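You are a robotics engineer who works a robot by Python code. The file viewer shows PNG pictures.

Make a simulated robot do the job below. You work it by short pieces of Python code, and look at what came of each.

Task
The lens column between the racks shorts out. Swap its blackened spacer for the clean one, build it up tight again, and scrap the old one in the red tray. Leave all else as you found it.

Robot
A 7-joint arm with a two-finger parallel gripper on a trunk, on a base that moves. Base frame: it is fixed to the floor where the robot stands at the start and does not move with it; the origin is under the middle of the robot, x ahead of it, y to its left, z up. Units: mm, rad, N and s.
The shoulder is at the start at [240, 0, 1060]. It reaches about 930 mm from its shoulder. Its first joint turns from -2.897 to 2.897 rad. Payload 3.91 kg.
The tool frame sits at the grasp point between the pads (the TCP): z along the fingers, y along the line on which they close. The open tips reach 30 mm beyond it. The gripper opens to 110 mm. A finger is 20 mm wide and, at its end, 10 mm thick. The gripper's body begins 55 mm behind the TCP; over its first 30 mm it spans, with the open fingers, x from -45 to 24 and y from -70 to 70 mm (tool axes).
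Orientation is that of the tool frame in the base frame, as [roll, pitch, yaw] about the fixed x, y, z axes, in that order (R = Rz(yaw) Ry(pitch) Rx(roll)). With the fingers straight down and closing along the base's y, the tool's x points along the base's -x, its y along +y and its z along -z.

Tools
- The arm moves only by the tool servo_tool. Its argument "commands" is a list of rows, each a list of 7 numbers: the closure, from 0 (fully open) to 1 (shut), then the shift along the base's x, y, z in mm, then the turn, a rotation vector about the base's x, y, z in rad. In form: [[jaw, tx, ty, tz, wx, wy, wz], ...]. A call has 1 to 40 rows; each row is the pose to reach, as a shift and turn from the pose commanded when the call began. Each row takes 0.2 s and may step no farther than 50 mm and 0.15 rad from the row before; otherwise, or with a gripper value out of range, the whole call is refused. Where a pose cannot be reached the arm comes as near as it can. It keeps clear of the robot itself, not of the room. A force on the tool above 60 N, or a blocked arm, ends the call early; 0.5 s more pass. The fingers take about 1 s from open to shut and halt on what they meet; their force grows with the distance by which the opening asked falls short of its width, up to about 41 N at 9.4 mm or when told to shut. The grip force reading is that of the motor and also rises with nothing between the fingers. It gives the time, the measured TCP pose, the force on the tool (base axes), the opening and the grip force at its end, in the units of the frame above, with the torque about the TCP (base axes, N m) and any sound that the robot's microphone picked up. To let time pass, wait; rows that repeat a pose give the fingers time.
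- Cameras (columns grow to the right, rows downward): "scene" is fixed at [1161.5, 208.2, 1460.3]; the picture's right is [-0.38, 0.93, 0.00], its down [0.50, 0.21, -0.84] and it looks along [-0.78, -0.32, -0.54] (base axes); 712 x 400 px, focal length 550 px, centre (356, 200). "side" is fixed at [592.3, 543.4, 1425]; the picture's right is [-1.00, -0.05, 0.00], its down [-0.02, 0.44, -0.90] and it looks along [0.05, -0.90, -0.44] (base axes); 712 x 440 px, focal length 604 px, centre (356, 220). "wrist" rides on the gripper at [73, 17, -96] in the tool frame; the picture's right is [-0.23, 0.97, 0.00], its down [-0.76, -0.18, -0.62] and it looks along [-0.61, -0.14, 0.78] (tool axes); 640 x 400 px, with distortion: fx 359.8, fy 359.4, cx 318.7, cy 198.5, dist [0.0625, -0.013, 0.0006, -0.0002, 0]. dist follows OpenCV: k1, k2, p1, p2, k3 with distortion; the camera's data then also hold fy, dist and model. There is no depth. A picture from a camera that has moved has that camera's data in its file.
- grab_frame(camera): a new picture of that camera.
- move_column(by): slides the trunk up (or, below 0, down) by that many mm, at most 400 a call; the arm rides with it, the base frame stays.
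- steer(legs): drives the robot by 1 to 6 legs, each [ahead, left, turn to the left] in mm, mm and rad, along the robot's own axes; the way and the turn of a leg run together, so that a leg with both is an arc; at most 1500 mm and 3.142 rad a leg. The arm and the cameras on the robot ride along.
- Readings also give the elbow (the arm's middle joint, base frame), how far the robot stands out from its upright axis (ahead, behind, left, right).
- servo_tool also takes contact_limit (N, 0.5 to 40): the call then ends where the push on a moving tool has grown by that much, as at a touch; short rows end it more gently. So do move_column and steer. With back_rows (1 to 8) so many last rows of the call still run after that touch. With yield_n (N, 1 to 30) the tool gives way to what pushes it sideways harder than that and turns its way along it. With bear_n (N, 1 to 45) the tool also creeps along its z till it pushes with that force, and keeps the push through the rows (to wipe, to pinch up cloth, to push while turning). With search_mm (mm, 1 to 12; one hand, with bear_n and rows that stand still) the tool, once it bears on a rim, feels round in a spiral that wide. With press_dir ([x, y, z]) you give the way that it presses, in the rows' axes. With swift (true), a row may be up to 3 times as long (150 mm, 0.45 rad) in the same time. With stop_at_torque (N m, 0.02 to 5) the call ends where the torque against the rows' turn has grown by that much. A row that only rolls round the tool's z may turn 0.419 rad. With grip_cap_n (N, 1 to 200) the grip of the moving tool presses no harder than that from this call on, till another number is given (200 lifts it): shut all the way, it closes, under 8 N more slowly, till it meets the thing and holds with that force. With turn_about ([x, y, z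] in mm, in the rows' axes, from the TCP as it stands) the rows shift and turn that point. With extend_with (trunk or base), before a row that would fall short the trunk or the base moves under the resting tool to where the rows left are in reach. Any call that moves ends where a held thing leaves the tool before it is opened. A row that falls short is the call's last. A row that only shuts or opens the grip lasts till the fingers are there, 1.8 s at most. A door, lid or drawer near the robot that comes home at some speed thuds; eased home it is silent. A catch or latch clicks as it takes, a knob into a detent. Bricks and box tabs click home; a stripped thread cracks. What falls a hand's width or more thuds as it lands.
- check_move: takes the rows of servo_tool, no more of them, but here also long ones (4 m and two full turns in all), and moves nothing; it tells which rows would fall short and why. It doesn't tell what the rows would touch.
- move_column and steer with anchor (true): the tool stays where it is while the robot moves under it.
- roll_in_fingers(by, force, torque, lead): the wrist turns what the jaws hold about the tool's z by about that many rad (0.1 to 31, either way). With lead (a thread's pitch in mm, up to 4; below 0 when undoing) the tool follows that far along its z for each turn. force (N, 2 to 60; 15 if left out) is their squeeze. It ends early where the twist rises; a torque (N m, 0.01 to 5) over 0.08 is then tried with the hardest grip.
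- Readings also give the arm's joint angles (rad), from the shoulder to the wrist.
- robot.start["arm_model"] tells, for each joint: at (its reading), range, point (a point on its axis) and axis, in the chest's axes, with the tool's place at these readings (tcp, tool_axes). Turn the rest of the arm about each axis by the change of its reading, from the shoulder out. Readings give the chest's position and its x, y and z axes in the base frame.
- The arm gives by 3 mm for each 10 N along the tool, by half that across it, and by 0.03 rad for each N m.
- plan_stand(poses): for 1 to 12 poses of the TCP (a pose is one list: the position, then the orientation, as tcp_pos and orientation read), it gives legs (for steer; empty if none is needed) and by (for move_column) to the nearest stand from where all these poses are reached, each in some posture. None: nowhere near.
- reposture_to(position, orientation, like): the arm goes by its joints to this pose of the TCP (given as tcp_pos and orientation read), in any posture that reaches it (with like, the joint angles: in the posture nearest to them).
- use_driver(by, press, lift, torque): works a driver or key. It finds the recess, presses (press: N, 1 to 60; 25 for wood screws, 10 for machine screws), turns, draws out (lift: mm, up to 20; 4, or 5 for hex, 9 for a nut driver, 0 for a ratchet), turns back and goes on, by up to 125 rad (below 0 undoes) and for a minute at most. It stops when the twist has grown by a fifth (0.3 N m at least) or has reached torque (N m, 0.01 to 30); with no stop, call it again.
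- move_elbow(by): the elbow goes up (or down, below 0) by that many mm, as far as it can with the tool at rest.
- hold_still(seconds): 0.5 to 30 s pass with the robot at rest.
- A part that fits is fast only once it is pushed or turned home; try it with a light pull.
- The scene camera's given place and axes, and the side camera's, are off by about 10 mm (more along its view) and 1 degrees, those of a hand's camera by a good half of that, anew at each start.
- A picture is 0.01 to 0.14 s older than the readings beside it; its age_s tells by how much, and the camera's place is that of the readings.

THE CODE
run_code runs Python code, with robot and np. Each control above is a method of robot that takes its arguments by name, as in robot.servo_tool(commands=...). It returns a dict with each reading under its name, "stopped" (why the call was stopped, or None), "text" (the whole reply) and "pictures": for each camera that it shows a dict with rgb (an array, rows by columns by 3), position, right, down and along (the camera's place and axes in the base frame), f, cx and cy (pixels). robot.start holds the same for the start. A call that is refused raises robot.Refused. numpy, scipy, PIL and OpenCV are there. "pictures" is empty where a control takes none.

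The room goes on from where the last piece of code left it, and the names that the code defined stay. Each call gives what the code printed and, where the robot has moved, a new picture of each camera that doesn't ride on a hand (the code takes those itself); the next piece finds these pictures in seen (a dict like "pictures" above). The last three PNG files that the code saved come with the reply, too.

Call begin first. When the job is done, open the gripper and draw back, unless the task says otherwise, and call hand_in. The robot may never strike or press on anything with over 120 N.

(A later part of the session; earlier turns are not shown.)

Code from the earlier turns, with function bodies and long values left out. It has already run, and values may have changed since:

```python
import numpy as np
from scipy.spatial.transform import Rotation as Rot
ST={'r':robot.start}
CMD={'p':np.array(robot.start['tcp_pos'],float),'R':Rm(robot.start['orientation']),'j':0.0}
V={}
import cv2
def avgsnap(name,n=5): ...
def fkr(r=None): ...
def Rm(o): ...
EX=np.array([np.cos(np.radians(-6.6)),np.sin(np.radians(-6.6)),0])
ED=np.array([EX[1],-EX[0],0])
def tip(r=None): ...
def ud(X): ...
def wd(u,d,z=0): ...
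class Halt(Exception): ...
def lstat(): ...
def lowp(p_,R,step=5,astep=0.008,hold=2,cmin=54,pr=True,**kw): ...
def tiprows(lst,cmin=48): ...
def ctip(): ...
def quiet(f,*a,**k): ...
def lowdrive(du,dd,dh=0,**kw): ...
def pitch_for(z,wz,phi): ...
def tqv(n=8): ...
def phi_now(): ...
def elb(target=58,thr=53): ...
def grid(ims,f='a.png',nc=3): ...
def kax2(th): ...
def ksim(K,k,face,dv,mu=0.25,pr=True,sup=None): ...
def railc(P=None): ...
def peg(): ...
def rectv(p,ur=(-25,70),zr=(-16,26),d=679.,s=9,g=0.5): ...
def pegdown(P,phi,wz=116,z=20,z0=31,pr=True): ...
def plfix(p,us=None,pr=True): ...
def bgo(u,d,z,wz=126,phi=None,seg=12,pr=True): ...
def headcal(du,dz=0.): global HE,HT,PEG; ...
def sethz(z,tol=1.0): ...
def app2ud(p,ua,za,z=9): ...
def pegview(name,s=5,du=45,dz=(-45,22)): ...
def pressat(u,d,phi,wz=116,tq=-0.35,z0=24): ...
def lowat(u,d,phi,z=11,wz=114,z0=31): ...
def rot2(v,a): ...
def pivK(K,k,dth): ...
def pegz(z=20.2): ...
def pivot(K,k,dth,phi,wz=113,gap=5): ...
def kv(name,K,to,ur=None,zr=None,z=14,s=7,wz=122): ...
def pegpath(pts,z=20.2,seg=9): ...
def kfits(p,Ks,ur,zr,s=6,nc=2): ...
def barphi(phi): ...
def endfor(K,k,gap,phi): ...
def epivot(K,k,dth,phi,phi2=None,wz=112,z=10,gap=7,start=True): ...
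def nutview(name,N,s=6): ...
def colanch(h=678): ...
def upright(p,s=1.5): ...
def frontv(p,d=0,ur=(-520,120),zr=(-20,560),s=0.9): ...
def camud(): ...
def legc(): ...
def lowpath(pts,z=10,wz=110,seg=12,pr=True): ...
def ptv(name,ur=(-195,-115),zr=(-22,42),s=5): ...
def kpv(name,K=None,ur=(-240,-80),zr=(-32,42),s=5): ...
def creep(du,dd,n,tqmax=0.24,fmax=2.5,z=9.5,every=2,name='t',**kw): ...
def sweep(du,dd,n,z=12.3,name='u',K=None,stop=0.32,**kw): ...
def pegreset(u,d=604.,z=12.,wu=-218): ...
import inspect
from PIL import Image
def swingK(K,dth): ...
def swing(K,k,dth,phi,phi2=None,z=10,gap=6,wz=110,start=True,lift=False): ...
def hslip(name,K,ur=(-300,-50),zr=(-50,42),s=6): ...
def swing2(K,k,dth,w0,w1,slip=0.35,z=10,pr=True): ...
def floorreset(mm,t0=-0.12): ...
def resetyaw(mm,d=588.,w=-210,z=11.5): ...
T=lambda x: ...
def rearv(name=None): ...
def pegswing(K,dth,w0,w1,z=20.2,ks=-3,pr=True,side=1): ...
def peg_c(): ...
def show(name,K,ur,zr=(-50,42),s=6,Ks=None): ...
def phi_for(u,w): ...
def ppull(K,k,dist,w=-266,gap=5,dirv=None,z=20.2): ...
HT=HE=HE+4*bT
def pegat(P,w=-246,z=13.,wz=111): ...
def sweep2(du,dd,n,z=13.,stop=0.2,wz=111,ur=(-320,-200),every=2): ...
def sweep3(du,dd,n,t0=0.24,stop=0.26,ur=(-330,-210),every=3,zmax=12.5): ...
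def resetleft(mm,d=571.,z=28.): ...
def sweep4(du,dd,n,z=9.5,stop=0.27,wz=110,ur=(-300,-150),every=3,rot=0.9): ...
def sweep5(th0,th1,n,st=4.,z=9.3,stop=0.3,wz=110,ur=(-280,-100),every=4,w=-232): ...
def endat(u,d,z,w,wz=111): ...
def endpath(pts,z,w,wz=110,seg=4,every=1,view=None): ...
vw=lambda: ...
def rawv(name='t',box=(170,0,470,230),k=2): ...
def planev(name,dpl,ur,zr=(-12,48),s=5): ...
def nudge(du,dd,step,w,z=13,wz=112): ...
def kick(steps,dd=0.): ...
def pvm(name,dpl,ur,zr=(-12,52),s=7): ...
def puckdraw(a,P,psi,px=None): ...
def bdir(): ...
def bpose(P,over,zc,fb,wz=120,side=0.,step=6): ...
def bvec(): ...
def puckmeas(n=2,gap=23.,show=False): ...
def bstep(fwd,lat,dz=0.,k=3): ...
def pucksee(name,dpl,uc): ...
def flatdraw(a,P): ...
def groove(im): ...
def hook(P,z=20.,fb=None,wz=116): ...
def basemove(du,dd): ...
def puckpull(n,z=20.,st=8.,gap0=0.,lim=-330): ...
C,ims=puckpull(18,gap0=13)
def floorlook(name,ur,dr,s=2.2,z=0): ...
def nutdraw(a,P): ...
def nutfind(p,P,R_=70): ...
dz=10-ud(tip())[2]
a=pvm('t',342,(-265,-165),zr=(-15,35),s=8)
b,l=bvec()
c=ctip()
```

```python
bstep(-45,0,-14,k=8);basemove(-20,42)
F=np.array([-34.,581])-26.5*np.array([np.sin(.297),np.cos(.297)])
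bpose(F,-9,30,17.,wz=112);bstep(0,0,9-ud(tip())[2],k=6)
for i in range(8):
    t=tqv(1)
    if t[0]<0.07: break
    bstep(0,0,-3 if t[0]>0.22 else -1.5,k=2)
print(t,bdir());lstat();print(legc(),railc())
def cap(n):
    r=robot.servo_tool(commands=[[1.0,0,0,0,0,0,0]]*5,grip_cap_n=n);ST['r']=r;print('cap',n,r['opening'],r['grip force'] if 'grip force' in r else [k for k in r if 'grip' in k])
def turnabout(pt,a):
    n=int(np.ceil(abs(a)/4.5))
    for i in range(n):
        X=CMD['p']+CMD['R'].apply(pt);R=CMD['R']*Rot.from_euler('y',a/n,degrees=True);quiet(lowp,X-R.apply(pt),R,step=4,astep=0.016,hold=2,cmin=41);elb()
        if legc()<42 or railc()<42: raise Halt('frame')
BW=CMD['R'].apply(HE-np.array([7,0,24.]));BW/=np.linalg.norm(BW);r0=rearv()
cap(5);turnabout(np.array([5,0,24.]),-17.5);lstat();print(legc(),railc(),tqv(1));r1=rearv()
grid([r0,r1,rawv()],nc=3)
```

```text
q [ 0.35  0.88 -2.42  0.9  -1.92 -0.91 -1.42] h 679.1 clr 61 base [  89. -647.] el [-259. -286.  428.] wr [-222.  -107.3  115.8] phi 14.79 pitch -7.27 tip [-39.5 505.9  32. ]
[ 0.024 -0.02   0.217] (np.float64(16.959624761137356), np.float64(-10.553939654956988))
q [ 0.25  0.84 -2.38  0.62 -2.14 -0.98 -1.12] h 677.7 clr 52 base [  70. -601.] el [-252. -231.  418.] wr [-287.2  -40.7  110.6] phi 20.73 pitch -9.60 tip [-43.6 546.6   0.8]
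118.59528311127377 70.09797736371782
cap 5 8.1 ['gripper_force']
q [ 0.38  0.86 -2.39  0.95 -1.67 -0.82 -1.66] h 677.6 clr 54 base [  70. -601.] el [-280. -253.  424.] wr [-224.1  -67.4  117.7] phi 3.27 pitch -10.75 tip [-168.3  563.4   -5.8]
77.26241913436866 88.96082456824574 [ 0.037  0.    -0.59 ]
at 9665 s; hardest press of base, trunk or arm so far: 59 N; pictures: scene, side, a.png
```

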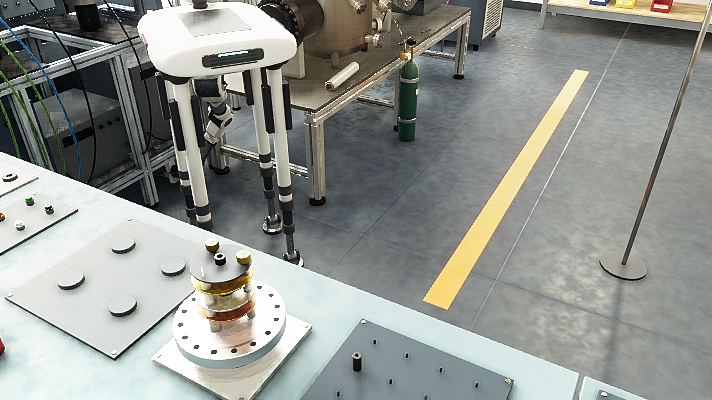

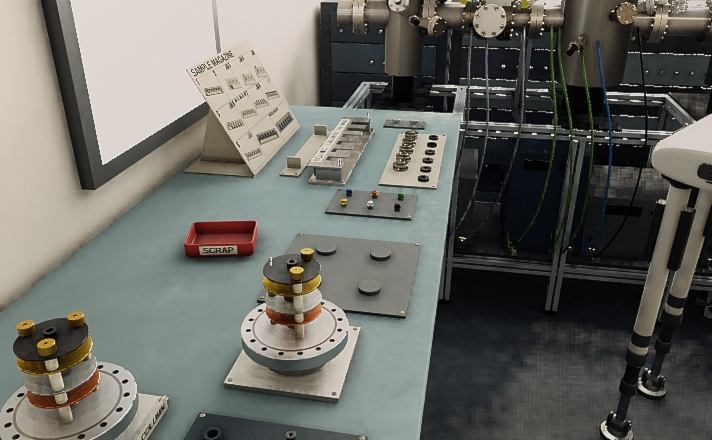

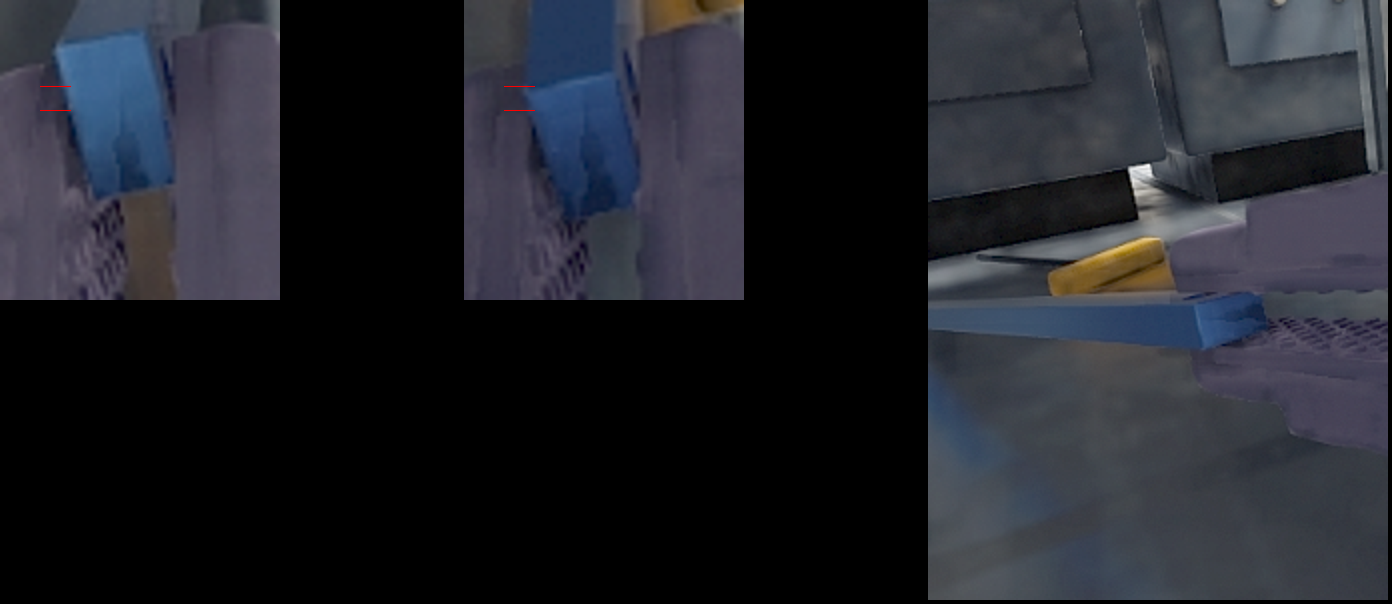

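```python
BH=BW*[1,1,0];BH/=np.linalg.norm(BH)
def shift(v,step=2.5):
    r=quiet(lowp,CMD['p']+v,CMD['R'],step=step,astep=0.016,hold=2,cmin=41);elb();print(np.round(ST['r']['force'],1),ST['r']['opening'],tqv(1),'rail %.0f leg %.0f'%(railc(),legc()))
    if legc()<42 or railc()<42 or np.linalg.norm(ST['r']['force'])>25: raise Halt('frame')
shift(8*BH);ims=[]
def rearv2():
    p=avgsnap('rv',2);return np.array(Image.fromarray(np.clip(255*(p['rgb']/255.)**0.6,0,255).astype('uint8')[110:270,270:350]).resize((240,480),Image.BICUBIC))
for i in range(4): shift(9.5*BW);ims.append(rearv2())
grid(ims+[rawv(k=1)],nc=5);lstat()
```

```text
Traceback (most recent call last):
  File "code772", line 5, in <module>
    shift(8*BH);ims=[]
    ~~~~~^^^^^^
  File "code772", line 3, in shift
    r=quiet(lowp,CMD['p']+v,CMD['R'],step=step,astep=0.016,hold=2,cmin=41);elb();print(np.round(ST['r']['force'],1),ST['r']['opening'],tqv(1),'rail %.0f leg %.0f'%(railc(),legc()))
                                                                                                ~~~~~~~^^^^^^^^^
KeyError: 'force'
at 9667 s; hardest press of base, trunk or arm so far: 59 N; pictures: scene, side
```

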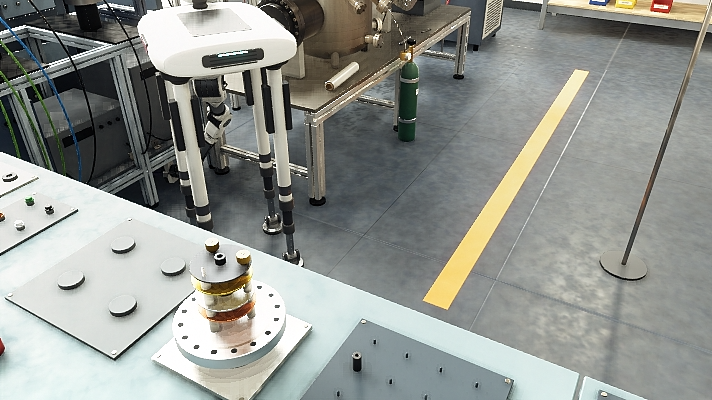

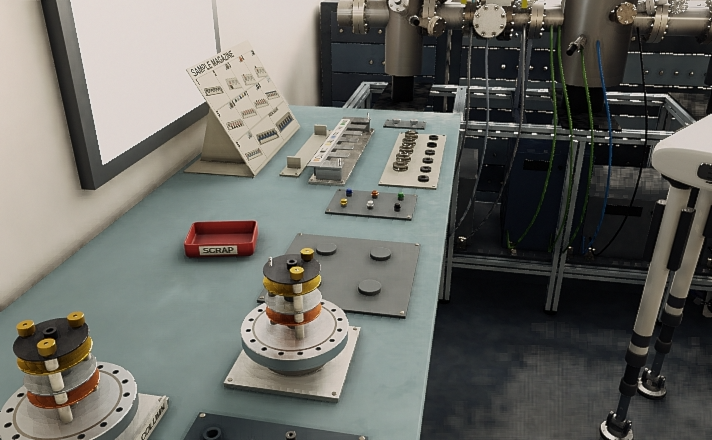

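```python
def shift(v,step=2.5):
    r=quiet(lowp,CMD['p']+v,CMD['R'],step=step,astep=0.016,hold=2,cmin=41);elb();t=tqv(1);print(ST['r']['opening'],t,'rail %.0f leg %.0f'%(railc(),legc()))
    if legc()<42 or railc()<42 or abs(t[2])>25: raise Halt('frame')
ims=[]
def rearv2():
    p=avgsnap('rv',2);return np.array(Image.fromarray(np.clip(255*(p['rgb']/255.)**0.6,0,255).astype('uint8')[110:270,270:350]).resize((240,480),Image.BICUBIC))
for i in range(4): shift(9.5*BW);ims.append(rearv2())
grid(ims+[rawv(k=1)],nc=5);lstat()
```

```text
8.1 [ 0.009  0.04  -3.208] rail 77 leg 72
8.1 [ 0.031  0.08  -3.599] rail 70 leg 70
8.1 [ 0.03   0.01  -2.634] rail 63 leg 68
8.1 [ 0.011  0.02  -3.82 ] rail 56 leg 67
q [ 0.17  0.83 -2.34  0.74 -1.6  -0.83 -1.56] h 678.6 clr 53 base [  70. -601.] el [-236. -214.  418.] wr [-210.   -24.7  111.6] phi 2.92 pitch -10.79 tip [-158.   606.4  -12.5]
at 9677 s; hardest press of base, trunk or arm so far: 59 N; pictures: scene, side, a.png
```

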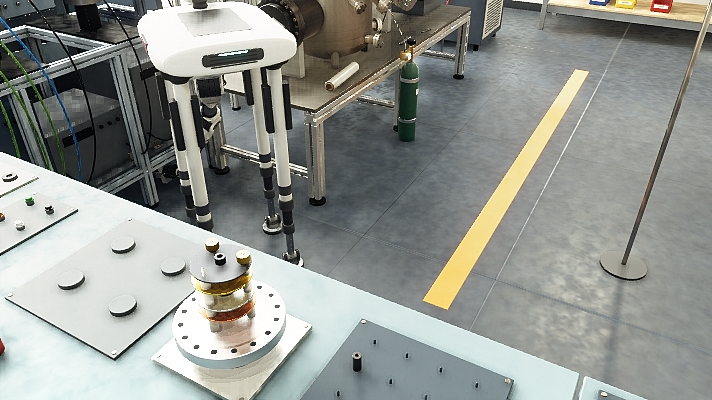

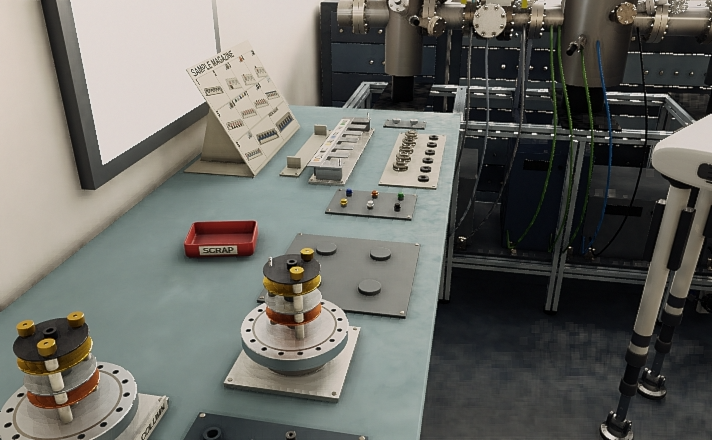

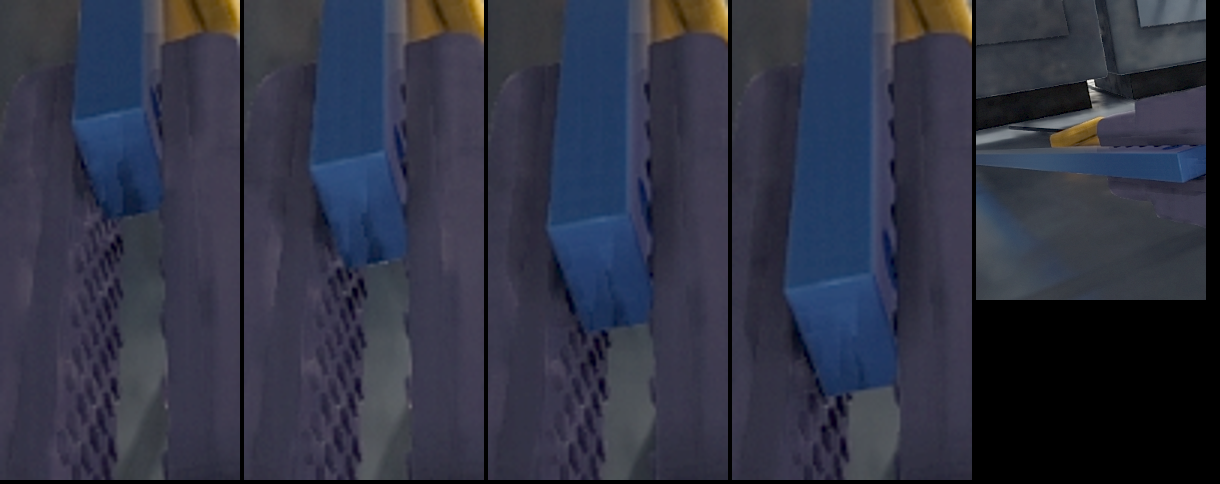

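```python
EW=wd(F[0],F[1],4.)
shift(-28*BH,step=4);EW=EW-27*BH
turnabout(np.array([5,0,8.]),12);cap(200)
r=robot.hold_still(seconds=0.5);ST['r']=r;print(r['gripper_force'],r['opening'])
HEo=HE.copy();HT=HE=Rm(r['orientation']).inv().apply(EW-np.array(r['tcp_pos']));ax_=HE-np.array([5,0,8.]);ax_/=np.linalg.norm(ax_);PEG=HE-12*ax_;print(HEo,HE,np.degrees(np.arctan2(HE[0]-5,HE[2]-8)))
def bdir():
    v=CMD['R'].apply(HE-np.array([5,0,8.]));v=np.array([v@EX,v@ED,v[2]]);return np.degrees(np.arctan2(v[0],v[1])),np.degrees(np.arcsin(v[2]/np.linalg.norm(v)))
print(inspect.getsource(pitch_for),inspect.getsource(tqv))
bstep(-5,0,16,k=5);print(tqv(2));lstat()
grid([pvm('t',515,(-110,10),zr=(-10,60),s=7),rearv2()],nc=2)
```

```text
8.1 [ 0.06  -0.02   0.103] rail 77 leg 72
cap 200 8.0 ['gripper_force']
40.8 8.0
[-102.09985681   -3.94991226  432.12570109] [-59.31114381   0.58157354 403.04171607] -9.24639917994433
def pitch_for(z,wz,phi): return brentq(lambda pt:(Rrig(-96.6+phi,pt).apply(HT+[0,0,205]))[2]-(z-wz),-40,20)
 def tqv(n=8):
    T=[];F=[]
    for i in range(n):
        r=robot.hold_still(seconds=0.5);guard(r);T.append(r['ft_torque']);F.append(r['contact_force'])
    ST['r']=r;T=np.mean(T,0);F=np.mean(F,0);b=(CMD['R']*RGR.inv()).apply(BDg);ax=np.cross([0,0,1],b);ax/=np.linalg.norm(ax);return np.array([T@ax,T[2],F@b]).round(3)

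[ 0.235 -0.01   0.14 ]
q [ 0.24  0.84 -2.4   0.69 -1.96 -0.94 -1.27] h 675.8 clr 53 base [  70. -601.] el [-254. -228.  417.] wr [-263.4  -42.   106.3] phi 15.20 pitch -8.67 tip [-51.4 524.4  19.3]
at 9693 s; hardest press of base, trunk or arm so far: 59 N; pictures: scene, side, a.png
```

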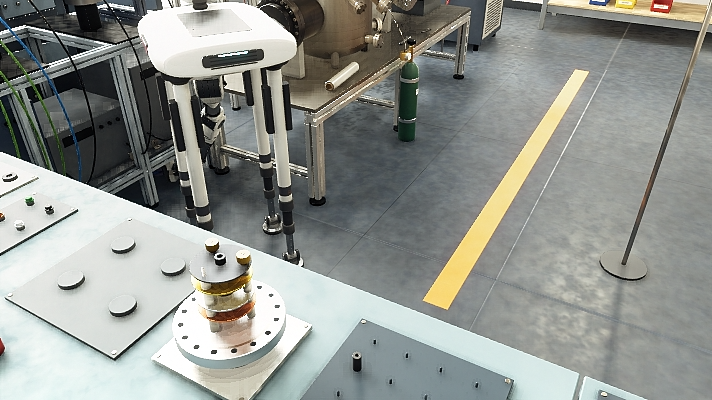

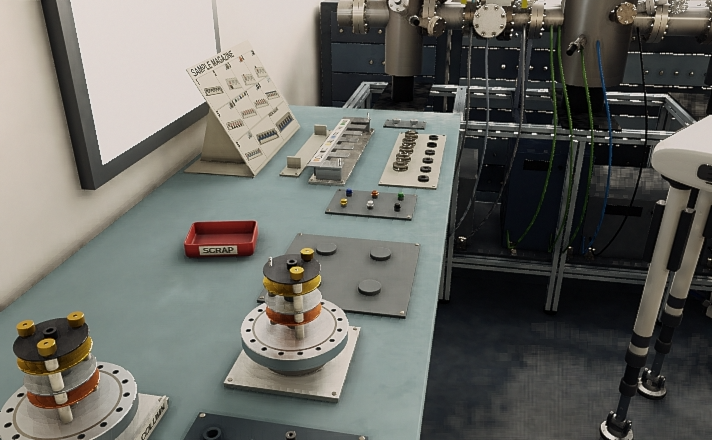

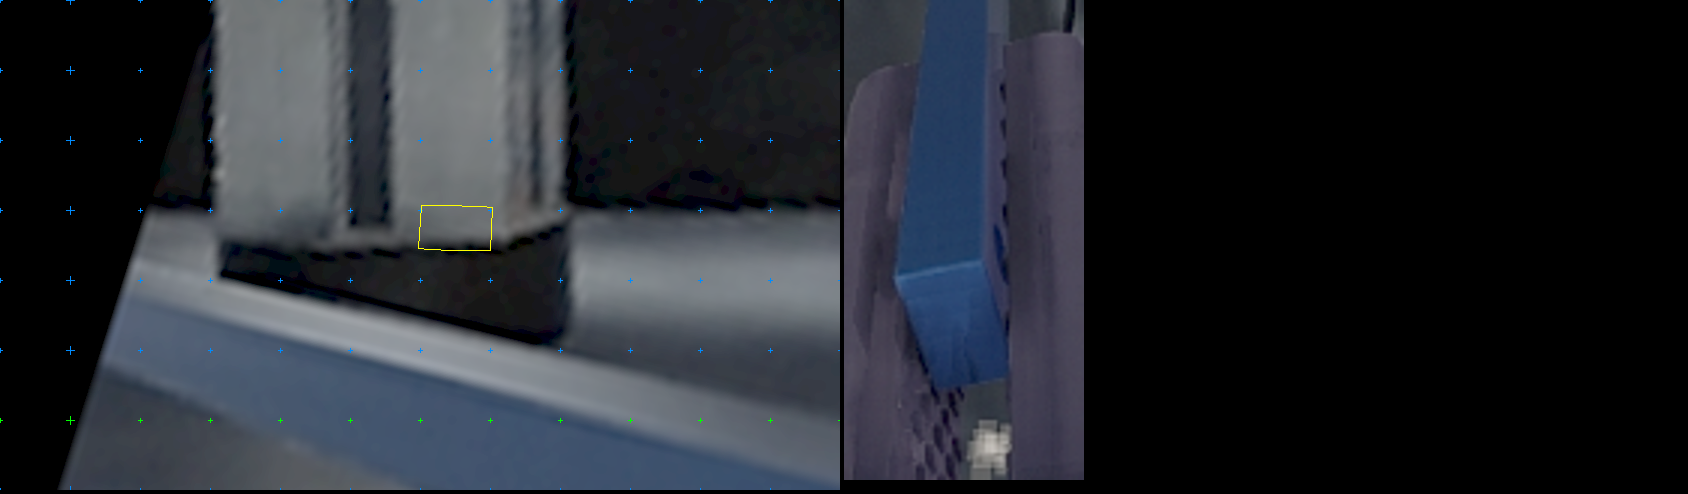

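```python
HT=HE=np.array([5+398*np.sin(np.radians(2.5)),0.5,8+398.]);PEG=HE-[0.5,0,12];print(ud(tip()),bdir())
c=ctip();quiet(bgo,c[0]-25,c[1]-4,22,113,phi_now()-5,seg=20,pr=False);elb()
def todown(t0=0.03):
    bstep(0,0,8-ud(tip())[2],k=5)
    for i in range(8):
        t=tqv(1)
        if t[0]<t0: break
        bstep(0,0,-2.5 if t[0]>0.18 else -1.0,k=2)
    print(t,ud(tip()))
todown(0.05);cap(1.5);EW=tip().copy();EW[2]=4
turnabout(np.array([5,0,8.]),10.5);print(tqv(1));cap(200);r=robot.hold_still(seconds=0.5);ST['r']=r;print(r['gripper_force'],r['opening'])
HT=HE=Rm(r['orientation']).inv().apply(EW-np.array(r['tcp_pos']));ax_=HE-np.array([5,0,8.]);ax_/=np.linalg.norm(ax_);PEG=HE-12*ax_;print(HE)
bstep(0,0,18,k=5);print(tqv(2));lstat();c=ud(tip())
grid([pvm('t',c[1]-12,(c[0]-60,c[0]+60),zr=(-10,60),s=7),rearv2()],nc=2)
```

```text
[ 23.31508389 492.22141551  27.1007732 ] (np.float64(28.489881857587985), np.float64(-7.393869571721291))
[ 0.003 -0.01   1.197] [  0.48501154 488.63262789   5.97089264]
cap 1.5 8.1 ['gripper_force']
[-0.058 -0.01   0.173]
cap 200 8.0 ['gripper_force']
40.3 8.0
[-48.64097191  -0.53975091 403.16873898]
[0.244 0.005 0.031]
q [ 0.28  0.84 -2.39  0.7  -2.13 -0.96 -1.16] h 677.5 clr 52 base [  70. -601.] el [-260. -236.  418.] wr [-273.9  -50.9  107.3] phi 20.69 pitch -8.95 tip [  0.1 487.2  20.4]
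at 9720 s; hardest press of base, trunk or arm so far: 59 N; pictures: scene, side, a.png
```

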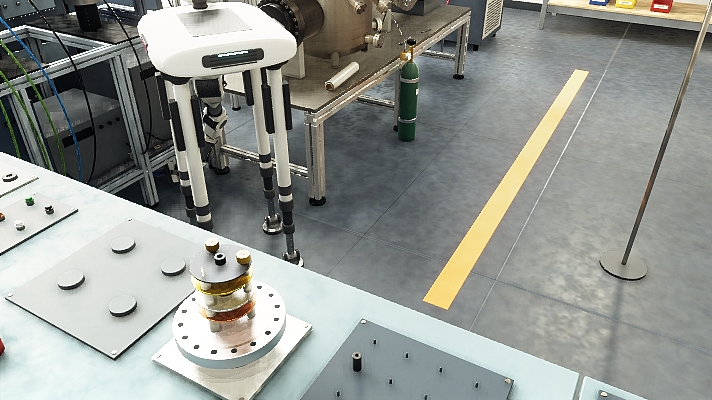

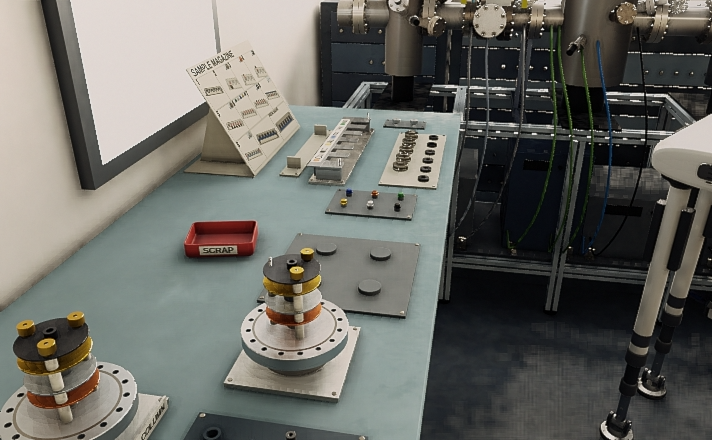

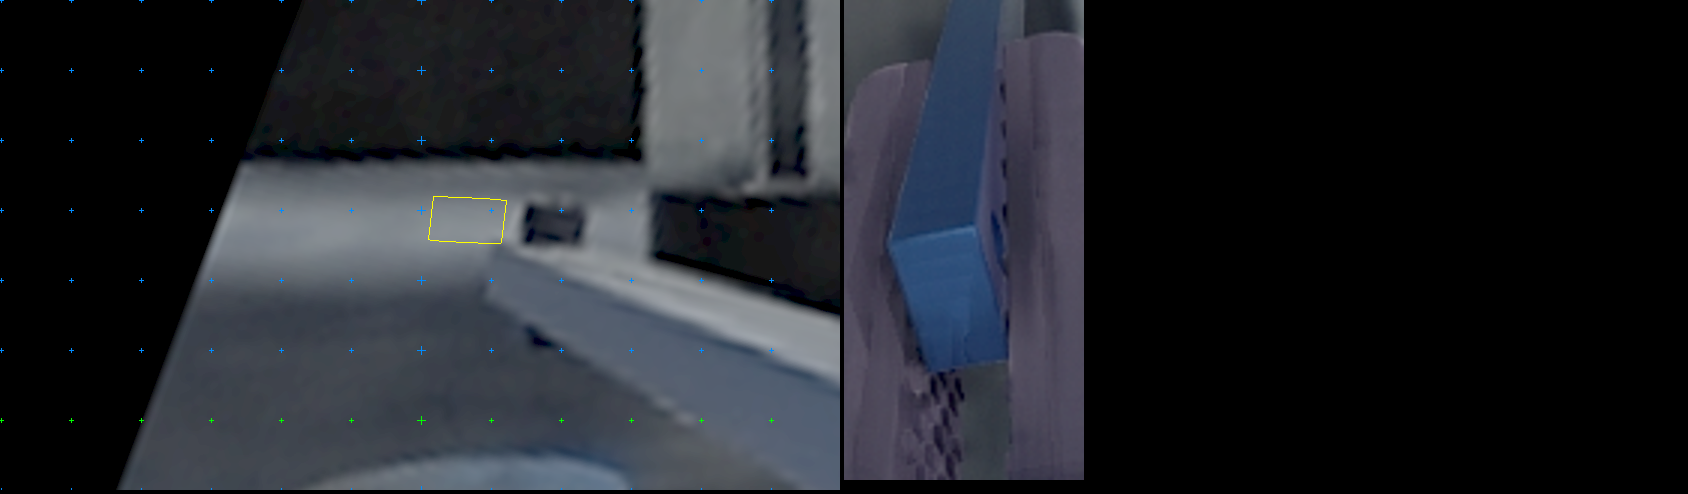

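```python
headcal(-11.5,0)
bstep(0,0,12,k=3);quiet(bgo,-70,485,33,114,phi_for(-70,-240),seg=25,pr=False);elb()
quiet(bgo,-135,478,33,116,phi_for(-135,-235),seg=25,pr=False);elb();quiet(bgo,-135,478,13,122,phi_now(),seg=25,pr=False);elb()
V['k']=p=plfix(avgsnap('k',5)); kfits(p,[(-199,513,38),(-197,508,42)],(-300,-80),(-70,15),s=7,nc=1); lstat()
```

```text
plinth 1.0 from 70 of 71, u -370..-85
q [ 0.54  0.91 -2.48  1.12 -1.72 -0.84 -1.66] h 673.8 clr 56 base [  70. -601.] el [-312. -286.  430.] wr [-238.9 -110.9  120.9] phi 4.75 pitch -10.58 tip [-135.   479.4   13.7]
at 9748 s; hardest press of base, trunk or arm so far: 59 N; pictures: scene, side, a.png
```

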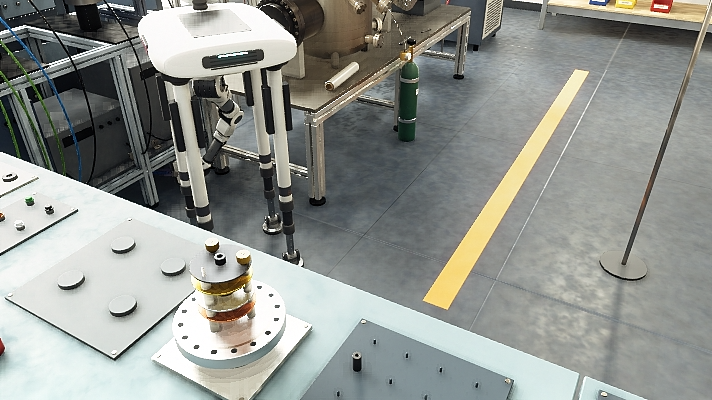

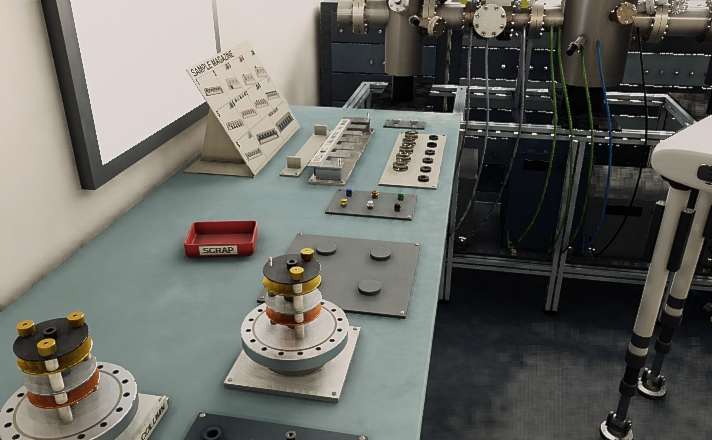

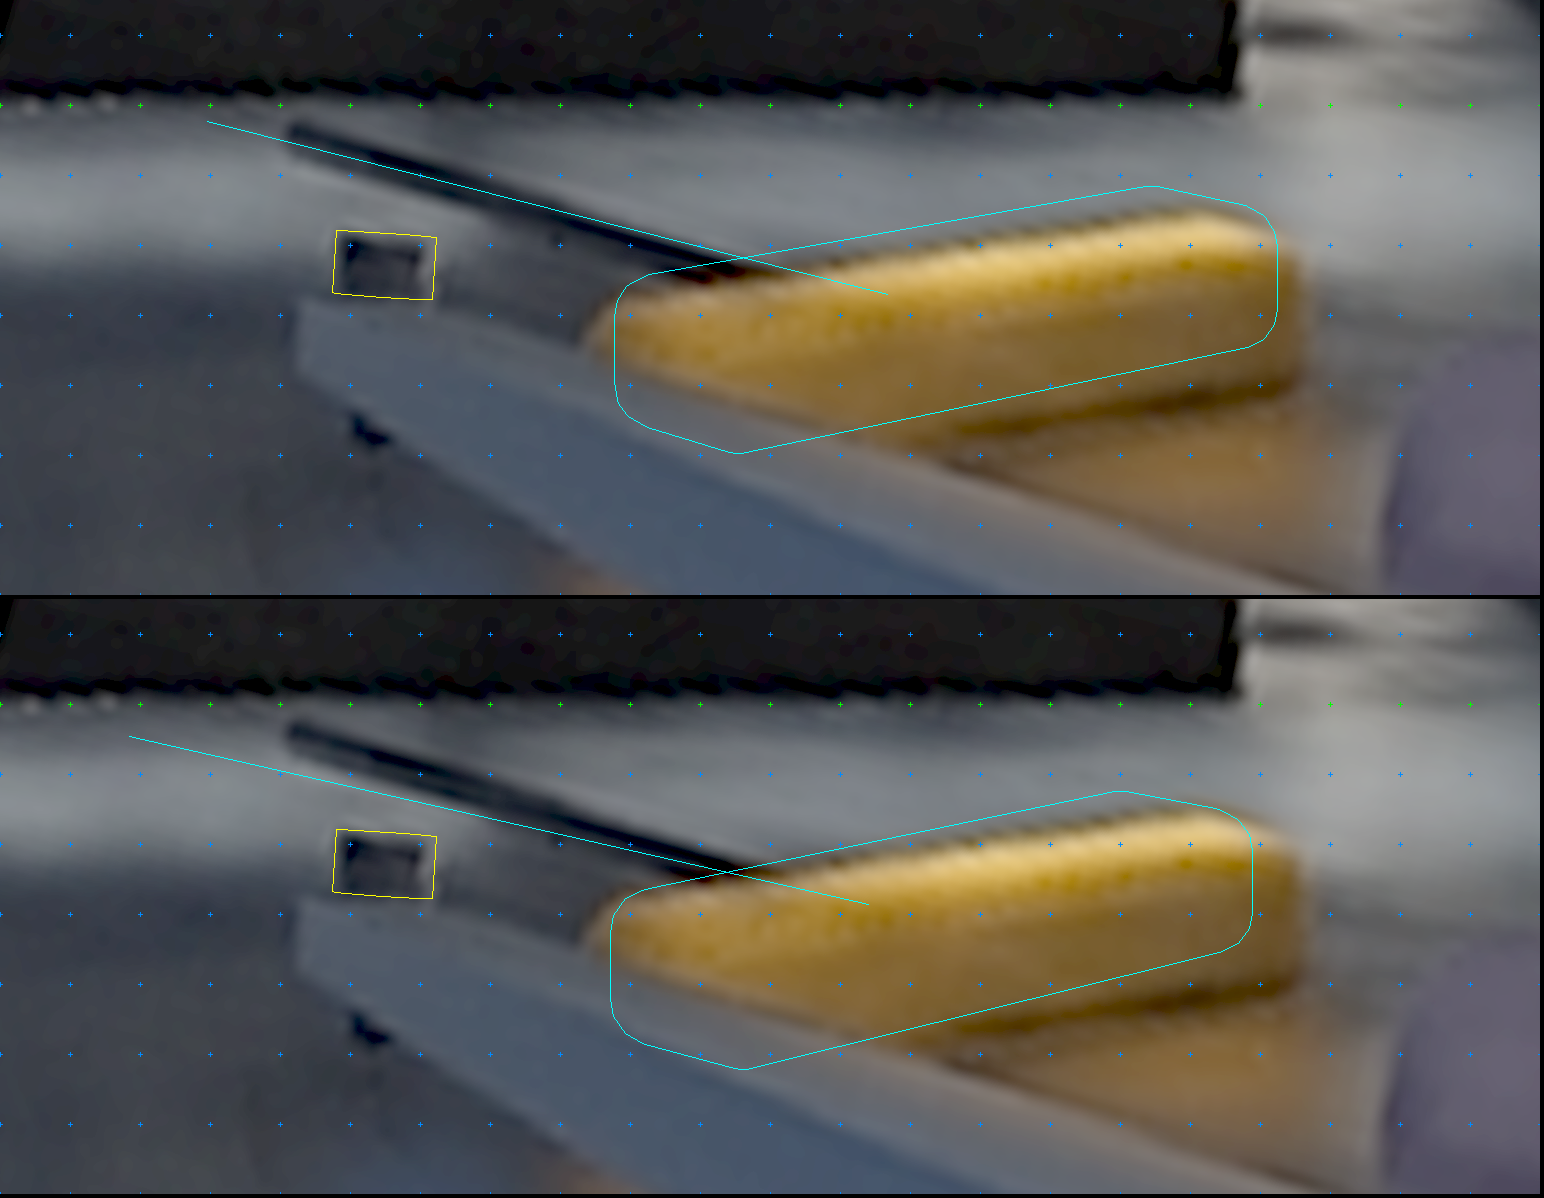

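```python
K=np.array([-198,504,32.5])
for k,dv in((-10,(-14,-60)),(-14,(-12,-50)),(-20,(-10,-42))): ksim(K,k,1,dv,mu=0.6)
def kplane(name,K,dpl=None,half=75,s=4.2,zr=(-22,48)):
    pg=peg();dpl=pg[1]-14 if dpl is None else dpl;a=pvm(name,dpl,(pg[0]-half-15,pg[0]+half-15),zr=zr,s=s);px=V['px']
    if K is not None:
        s_,n_=kax2(K[2]);H=np.array(K[:2]);pts=[px(wd(*(H+i*41*n_+j*10*s_),z)) for i in(-1,1) for j in(-1,1) for z in(1,15.5)]
        cv2.polylines(a,[cv2.convexHull(np.array(pts,np.int32))],True,(0,255,255),1);cv2.line(a,px(wd(*(H+11*s_),8)),px(wd(*(H+141*s_),8)),(0,255,255),1)
    return a
def pegon(K,k,w=-245,z=19.5,gap=5):
    s,n=kax2(K[2]);P0=K[:2]+k*n+(14+gap)*s;pegdown(P0,phi_for(P0[0],w),wz=112,z=22,pr=False);sethz(z);elb();return -gap*s
def pegrun(dv,z=19.5,seg=16):
    dv=np.array(dv,float);m=int(np.ceil(np.linalg.norm(dv)/seg))
    for i in range(m):
        e=z-ud(tip())[2];dz=0.6*e*(abs(e)>0.7);v=dv/m;quiet(tiprows,[(*(v*(j+1)/4),dz*(j+1)/4) for j in range(4)]+[(*v,dz)],cmin=41);print('%.1f'%ud(tip())[2],end=' ');elb()
        if ud(fkr()[0][3])[0]<-335 and ud(fkr()[0][3])[1]>-720: raise Halt('elbow')
    print('peg',peg().round(1),tqv(1))
basemove(12,-50)
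g=pegon(K,-14);pegrun(g);ims=[kplane('t',K)];pegrun((-13,-53));K2=ksim(K,-14,1,(-12,-50),mu=0.6);ims.append(kplane('t',K2));grid(ims,nc=2);lstat()
```

```text
H [-199.3  451.3] th -21.2 tip [-250.3  582.8] k -9.1
H [-195.8  464. ] th -16.3 tip [-235.5  599.3] k -15.1
H [-197.2  473.3] th -8.5 tip [-218.1  612.8] k -18.2
end z 20.6 [0.243 0.02  0.656] peg [-199.5  530.3   21.8]
20.1 peg [-201.7  526.4   19.3] [0.192 0.06  0.375]
20.5 19.7 20.8 18.6 peg [-216.4  472.5   20.4] [ 0.099 -0.05   0.775]
H [-195.8  464. ] th -16.3 tip [-235.5  599.3] k -15.1
q [ 0.41  0.86 -2.36  0.83 -1.75 -0.86 -1.48] h 673.0 clr 52 base [  85. -652.] el [-272. -308.  418.] wr [-265.1 -115.5  110.5] phi -0.48 pitch -9.12 tip [-215.4  484.4   18.4]
at 9785 s; hardest press of base, trunk or arm so far: 59 N; pictures: scene, side, a.png
```

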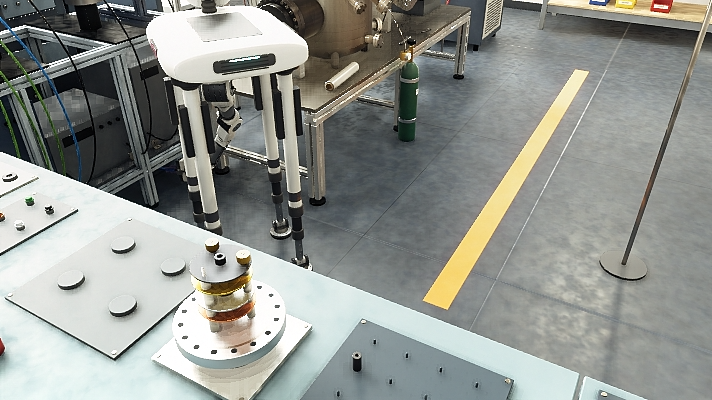

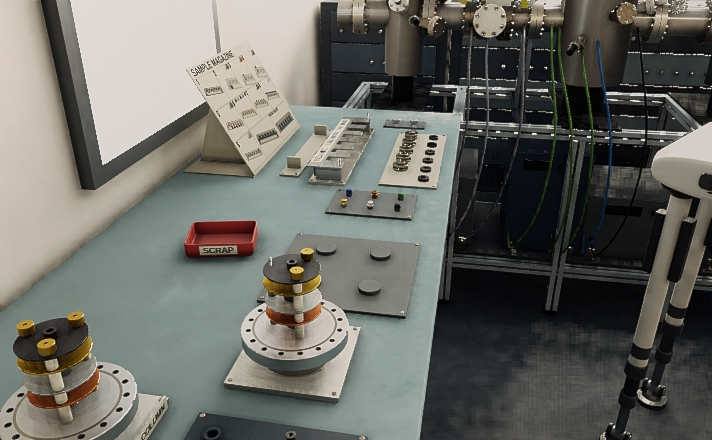

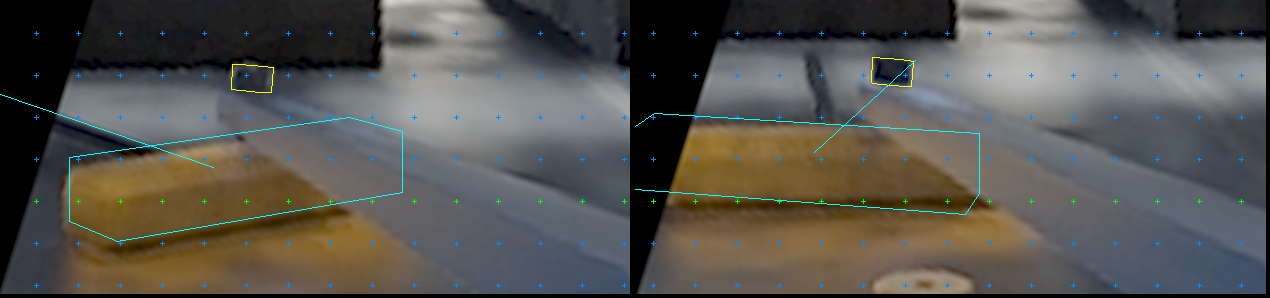

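```python
def pegshift(du,back=4):
    quiet(tiprows,[(0,back/2,1),(0,back,2),(du/2,back,2),(du,back,2),(du,back,1),(du,back/2,0.5),(du,0,0),(du,0,0)],cmin=41);elb()
def basepull(du,dd,z=19.8):
    colanch(676) if ST['r']['chest position'][2]<664 else None
    elb(thr=51);sethz(z,0.8);elb(thr=49.5);quiet(lowdrive,du,dd,contact_limit=15);print('z %.1f'%ud(tip())[2],'peg',peg().round(1),tqv(1))
pegshift(13)
ims=[kplane('t',None,zr=(-35,48))]
for i in range(2): basepull(-5,-55);ims.append(kplane('t',None,zr=(-35,48)))
grid(ims,nc=3);lstat();print(ud(V['t']['position']))
```

```text
end z 19.8 [ 0.112 -0.02   0.183] peg [-203.   472.5   21.5]
z 19.7 peg [-227.   416.5   21.6] [-0.372  0.03  -0.609]
end z 19.9 [-0.27   0.03   0.603] peg [-225.2  415.7   21.8]
z 20.1 peg [-213.6  366.7   22. ] [-0.046 -0.09  -0.074]
q [ 0.39  0.85 -2.36  0.84 -1.73 -0.85 -1.5 ] h 674.5 clr 51 base [  75. -758.] el [-277. -415.  418.] wr [-264.8 -221.1  112.8] phi -0.23 pitch -9.20 tip [-212.5  378.5   20. ]
[-175.88465988 -126.32148044  122.1       ]
at 9803 s; hardest press of base, trunk or arm so far: 59 N; pictures: scene, side, a.png
```

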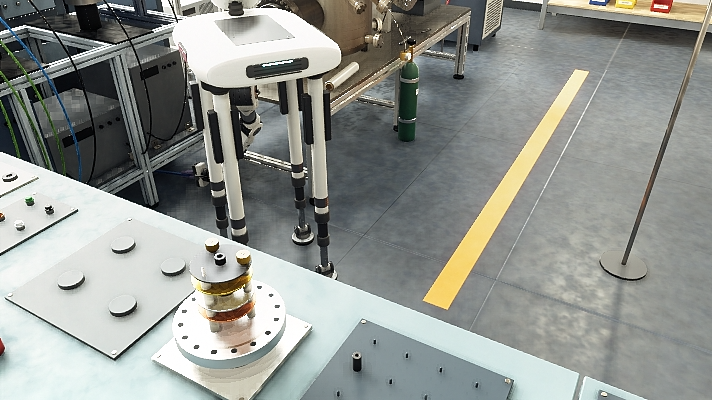

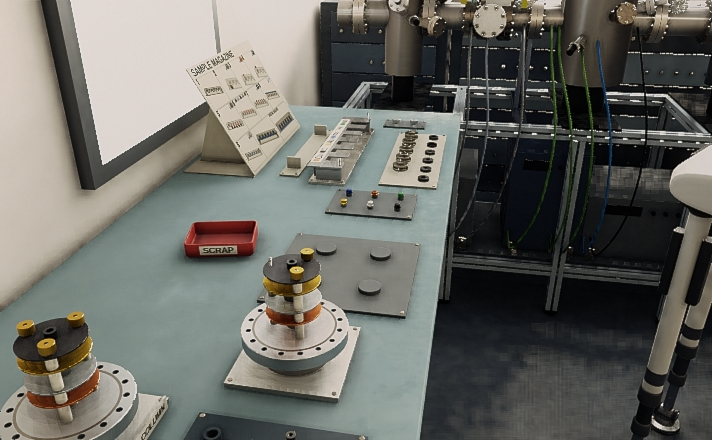

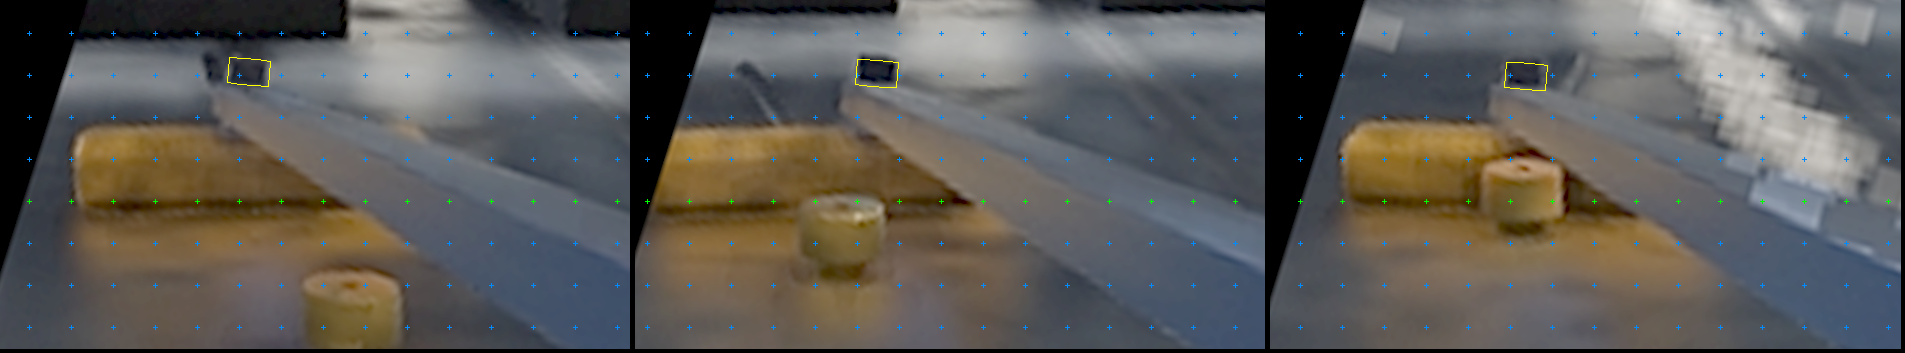

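```python
ims=[]
for i in range(2): basepull(2,-85,z=20.8);ims.append(kplane('t',None,zr=(-25,48),s=5.5))
grid(ims,nc=2); lstat(); print(ud(V['t']['position']))
```

```text
end z 22.2 [0.217 0.    0.166] peg [-213.7  365.8   24.1]
z 21.6 peg [-227.5  278.    23.5] [ 0.26   0.    -0.799]
end z 20.3 [0.249 0.03  0.568] peg [-227.9  277.7   22.1]
z 19.5 peg [-216.9  191.3   21.4] [0.238 0.03  0.347]
q [ 0.4   0.88 -2.41  0.86 -1.68 -0.88 -1.5 ] h 671.6 clr 52 base [  73. -932.] el [-278. -583.  422.] wr [-265.2 -396.8  112.4] phi -0.57 pitch -9.20 tip [-216.5  203.1   19.6]
[-177.13114146 -298.92207802  122.5       ]
at 9820 s; hardest press of base, trunk or arm so far: 59 N; pictures: scene, side, a.png
```

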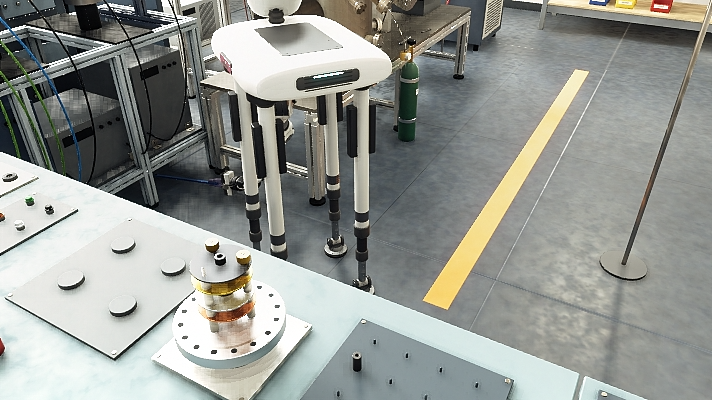

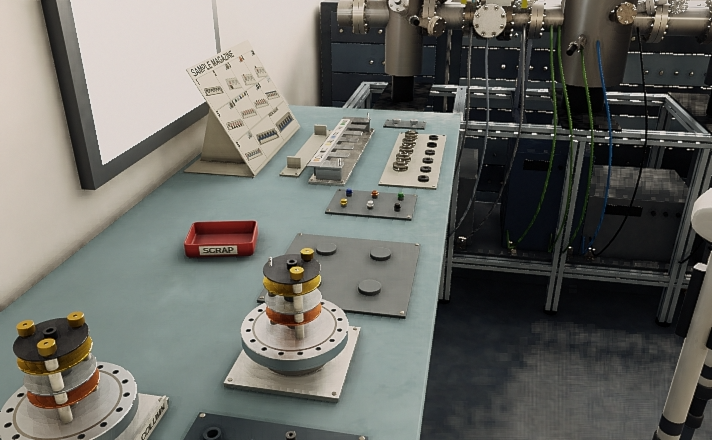

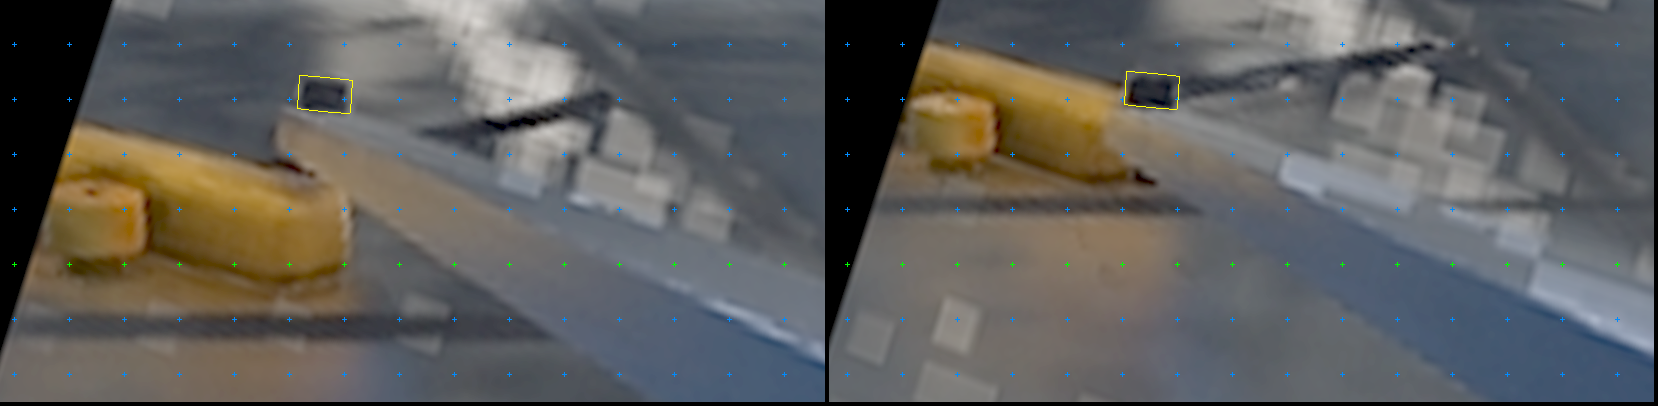

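```python
basemove(5,85);quiet(bgo,-150,245,33,118,phi_for(-150,-235),seg=25,pr=False);elb()
def kfit2(name,Ks,dpl,ur,Ns=(),s=6,zr=(-20,45)):
    a=pvm(name,dpl,ur,zr=zr,s=s);px=V['px'];out=[]
    for K in Ks:
        b=a.copy();s_,n_=kax2(K[2]);H=np.array(K[:2],float);pts=[px(wd(*(H+i*41*n_+j*10*s_),z)) for i in(-1,1) for j in(-1,1) for z in(1,15.5)]
        cv2.polylines(b,[cv2.convexHull(np.array(pts,np.int32))],True,(0,255,255),1);cv2.line(b,px(wd(*(H+11*s_),8)),px(wd(*(H+141*s_),8)),(0,255,255),1)
        for N in Ns: nutdraw(b,N)
        out.append(b)
    grid(out,nc=1);print(ud(V[name]['position']))
quiet(bgo,-125,235,16,120,phi_for(-125,-225),seg=25,pr=False);elb()
kfit2('t',[(-188,282,-42),(-186,278,-36)],280,(-300,-100),Ns=[(-180,258)],s=7);lstat()
```

```text
[-128.70375381 -266.67447151  126.5       ]
q [ 0.49  0.94 -2.54  1.13 -1.61 -0.91 -1.69] h 671.1 clr 58 base [  80. -842.] el [-300. -515.  435.] wr [-224.  -356.5  118.2] phi 4.27 pitch -10.15 tip [-124.9  235.5   15.3]
at 9837 s; hardest press of base, trunk or arm so far: 59 N; pictures: scene, side, a.png
```

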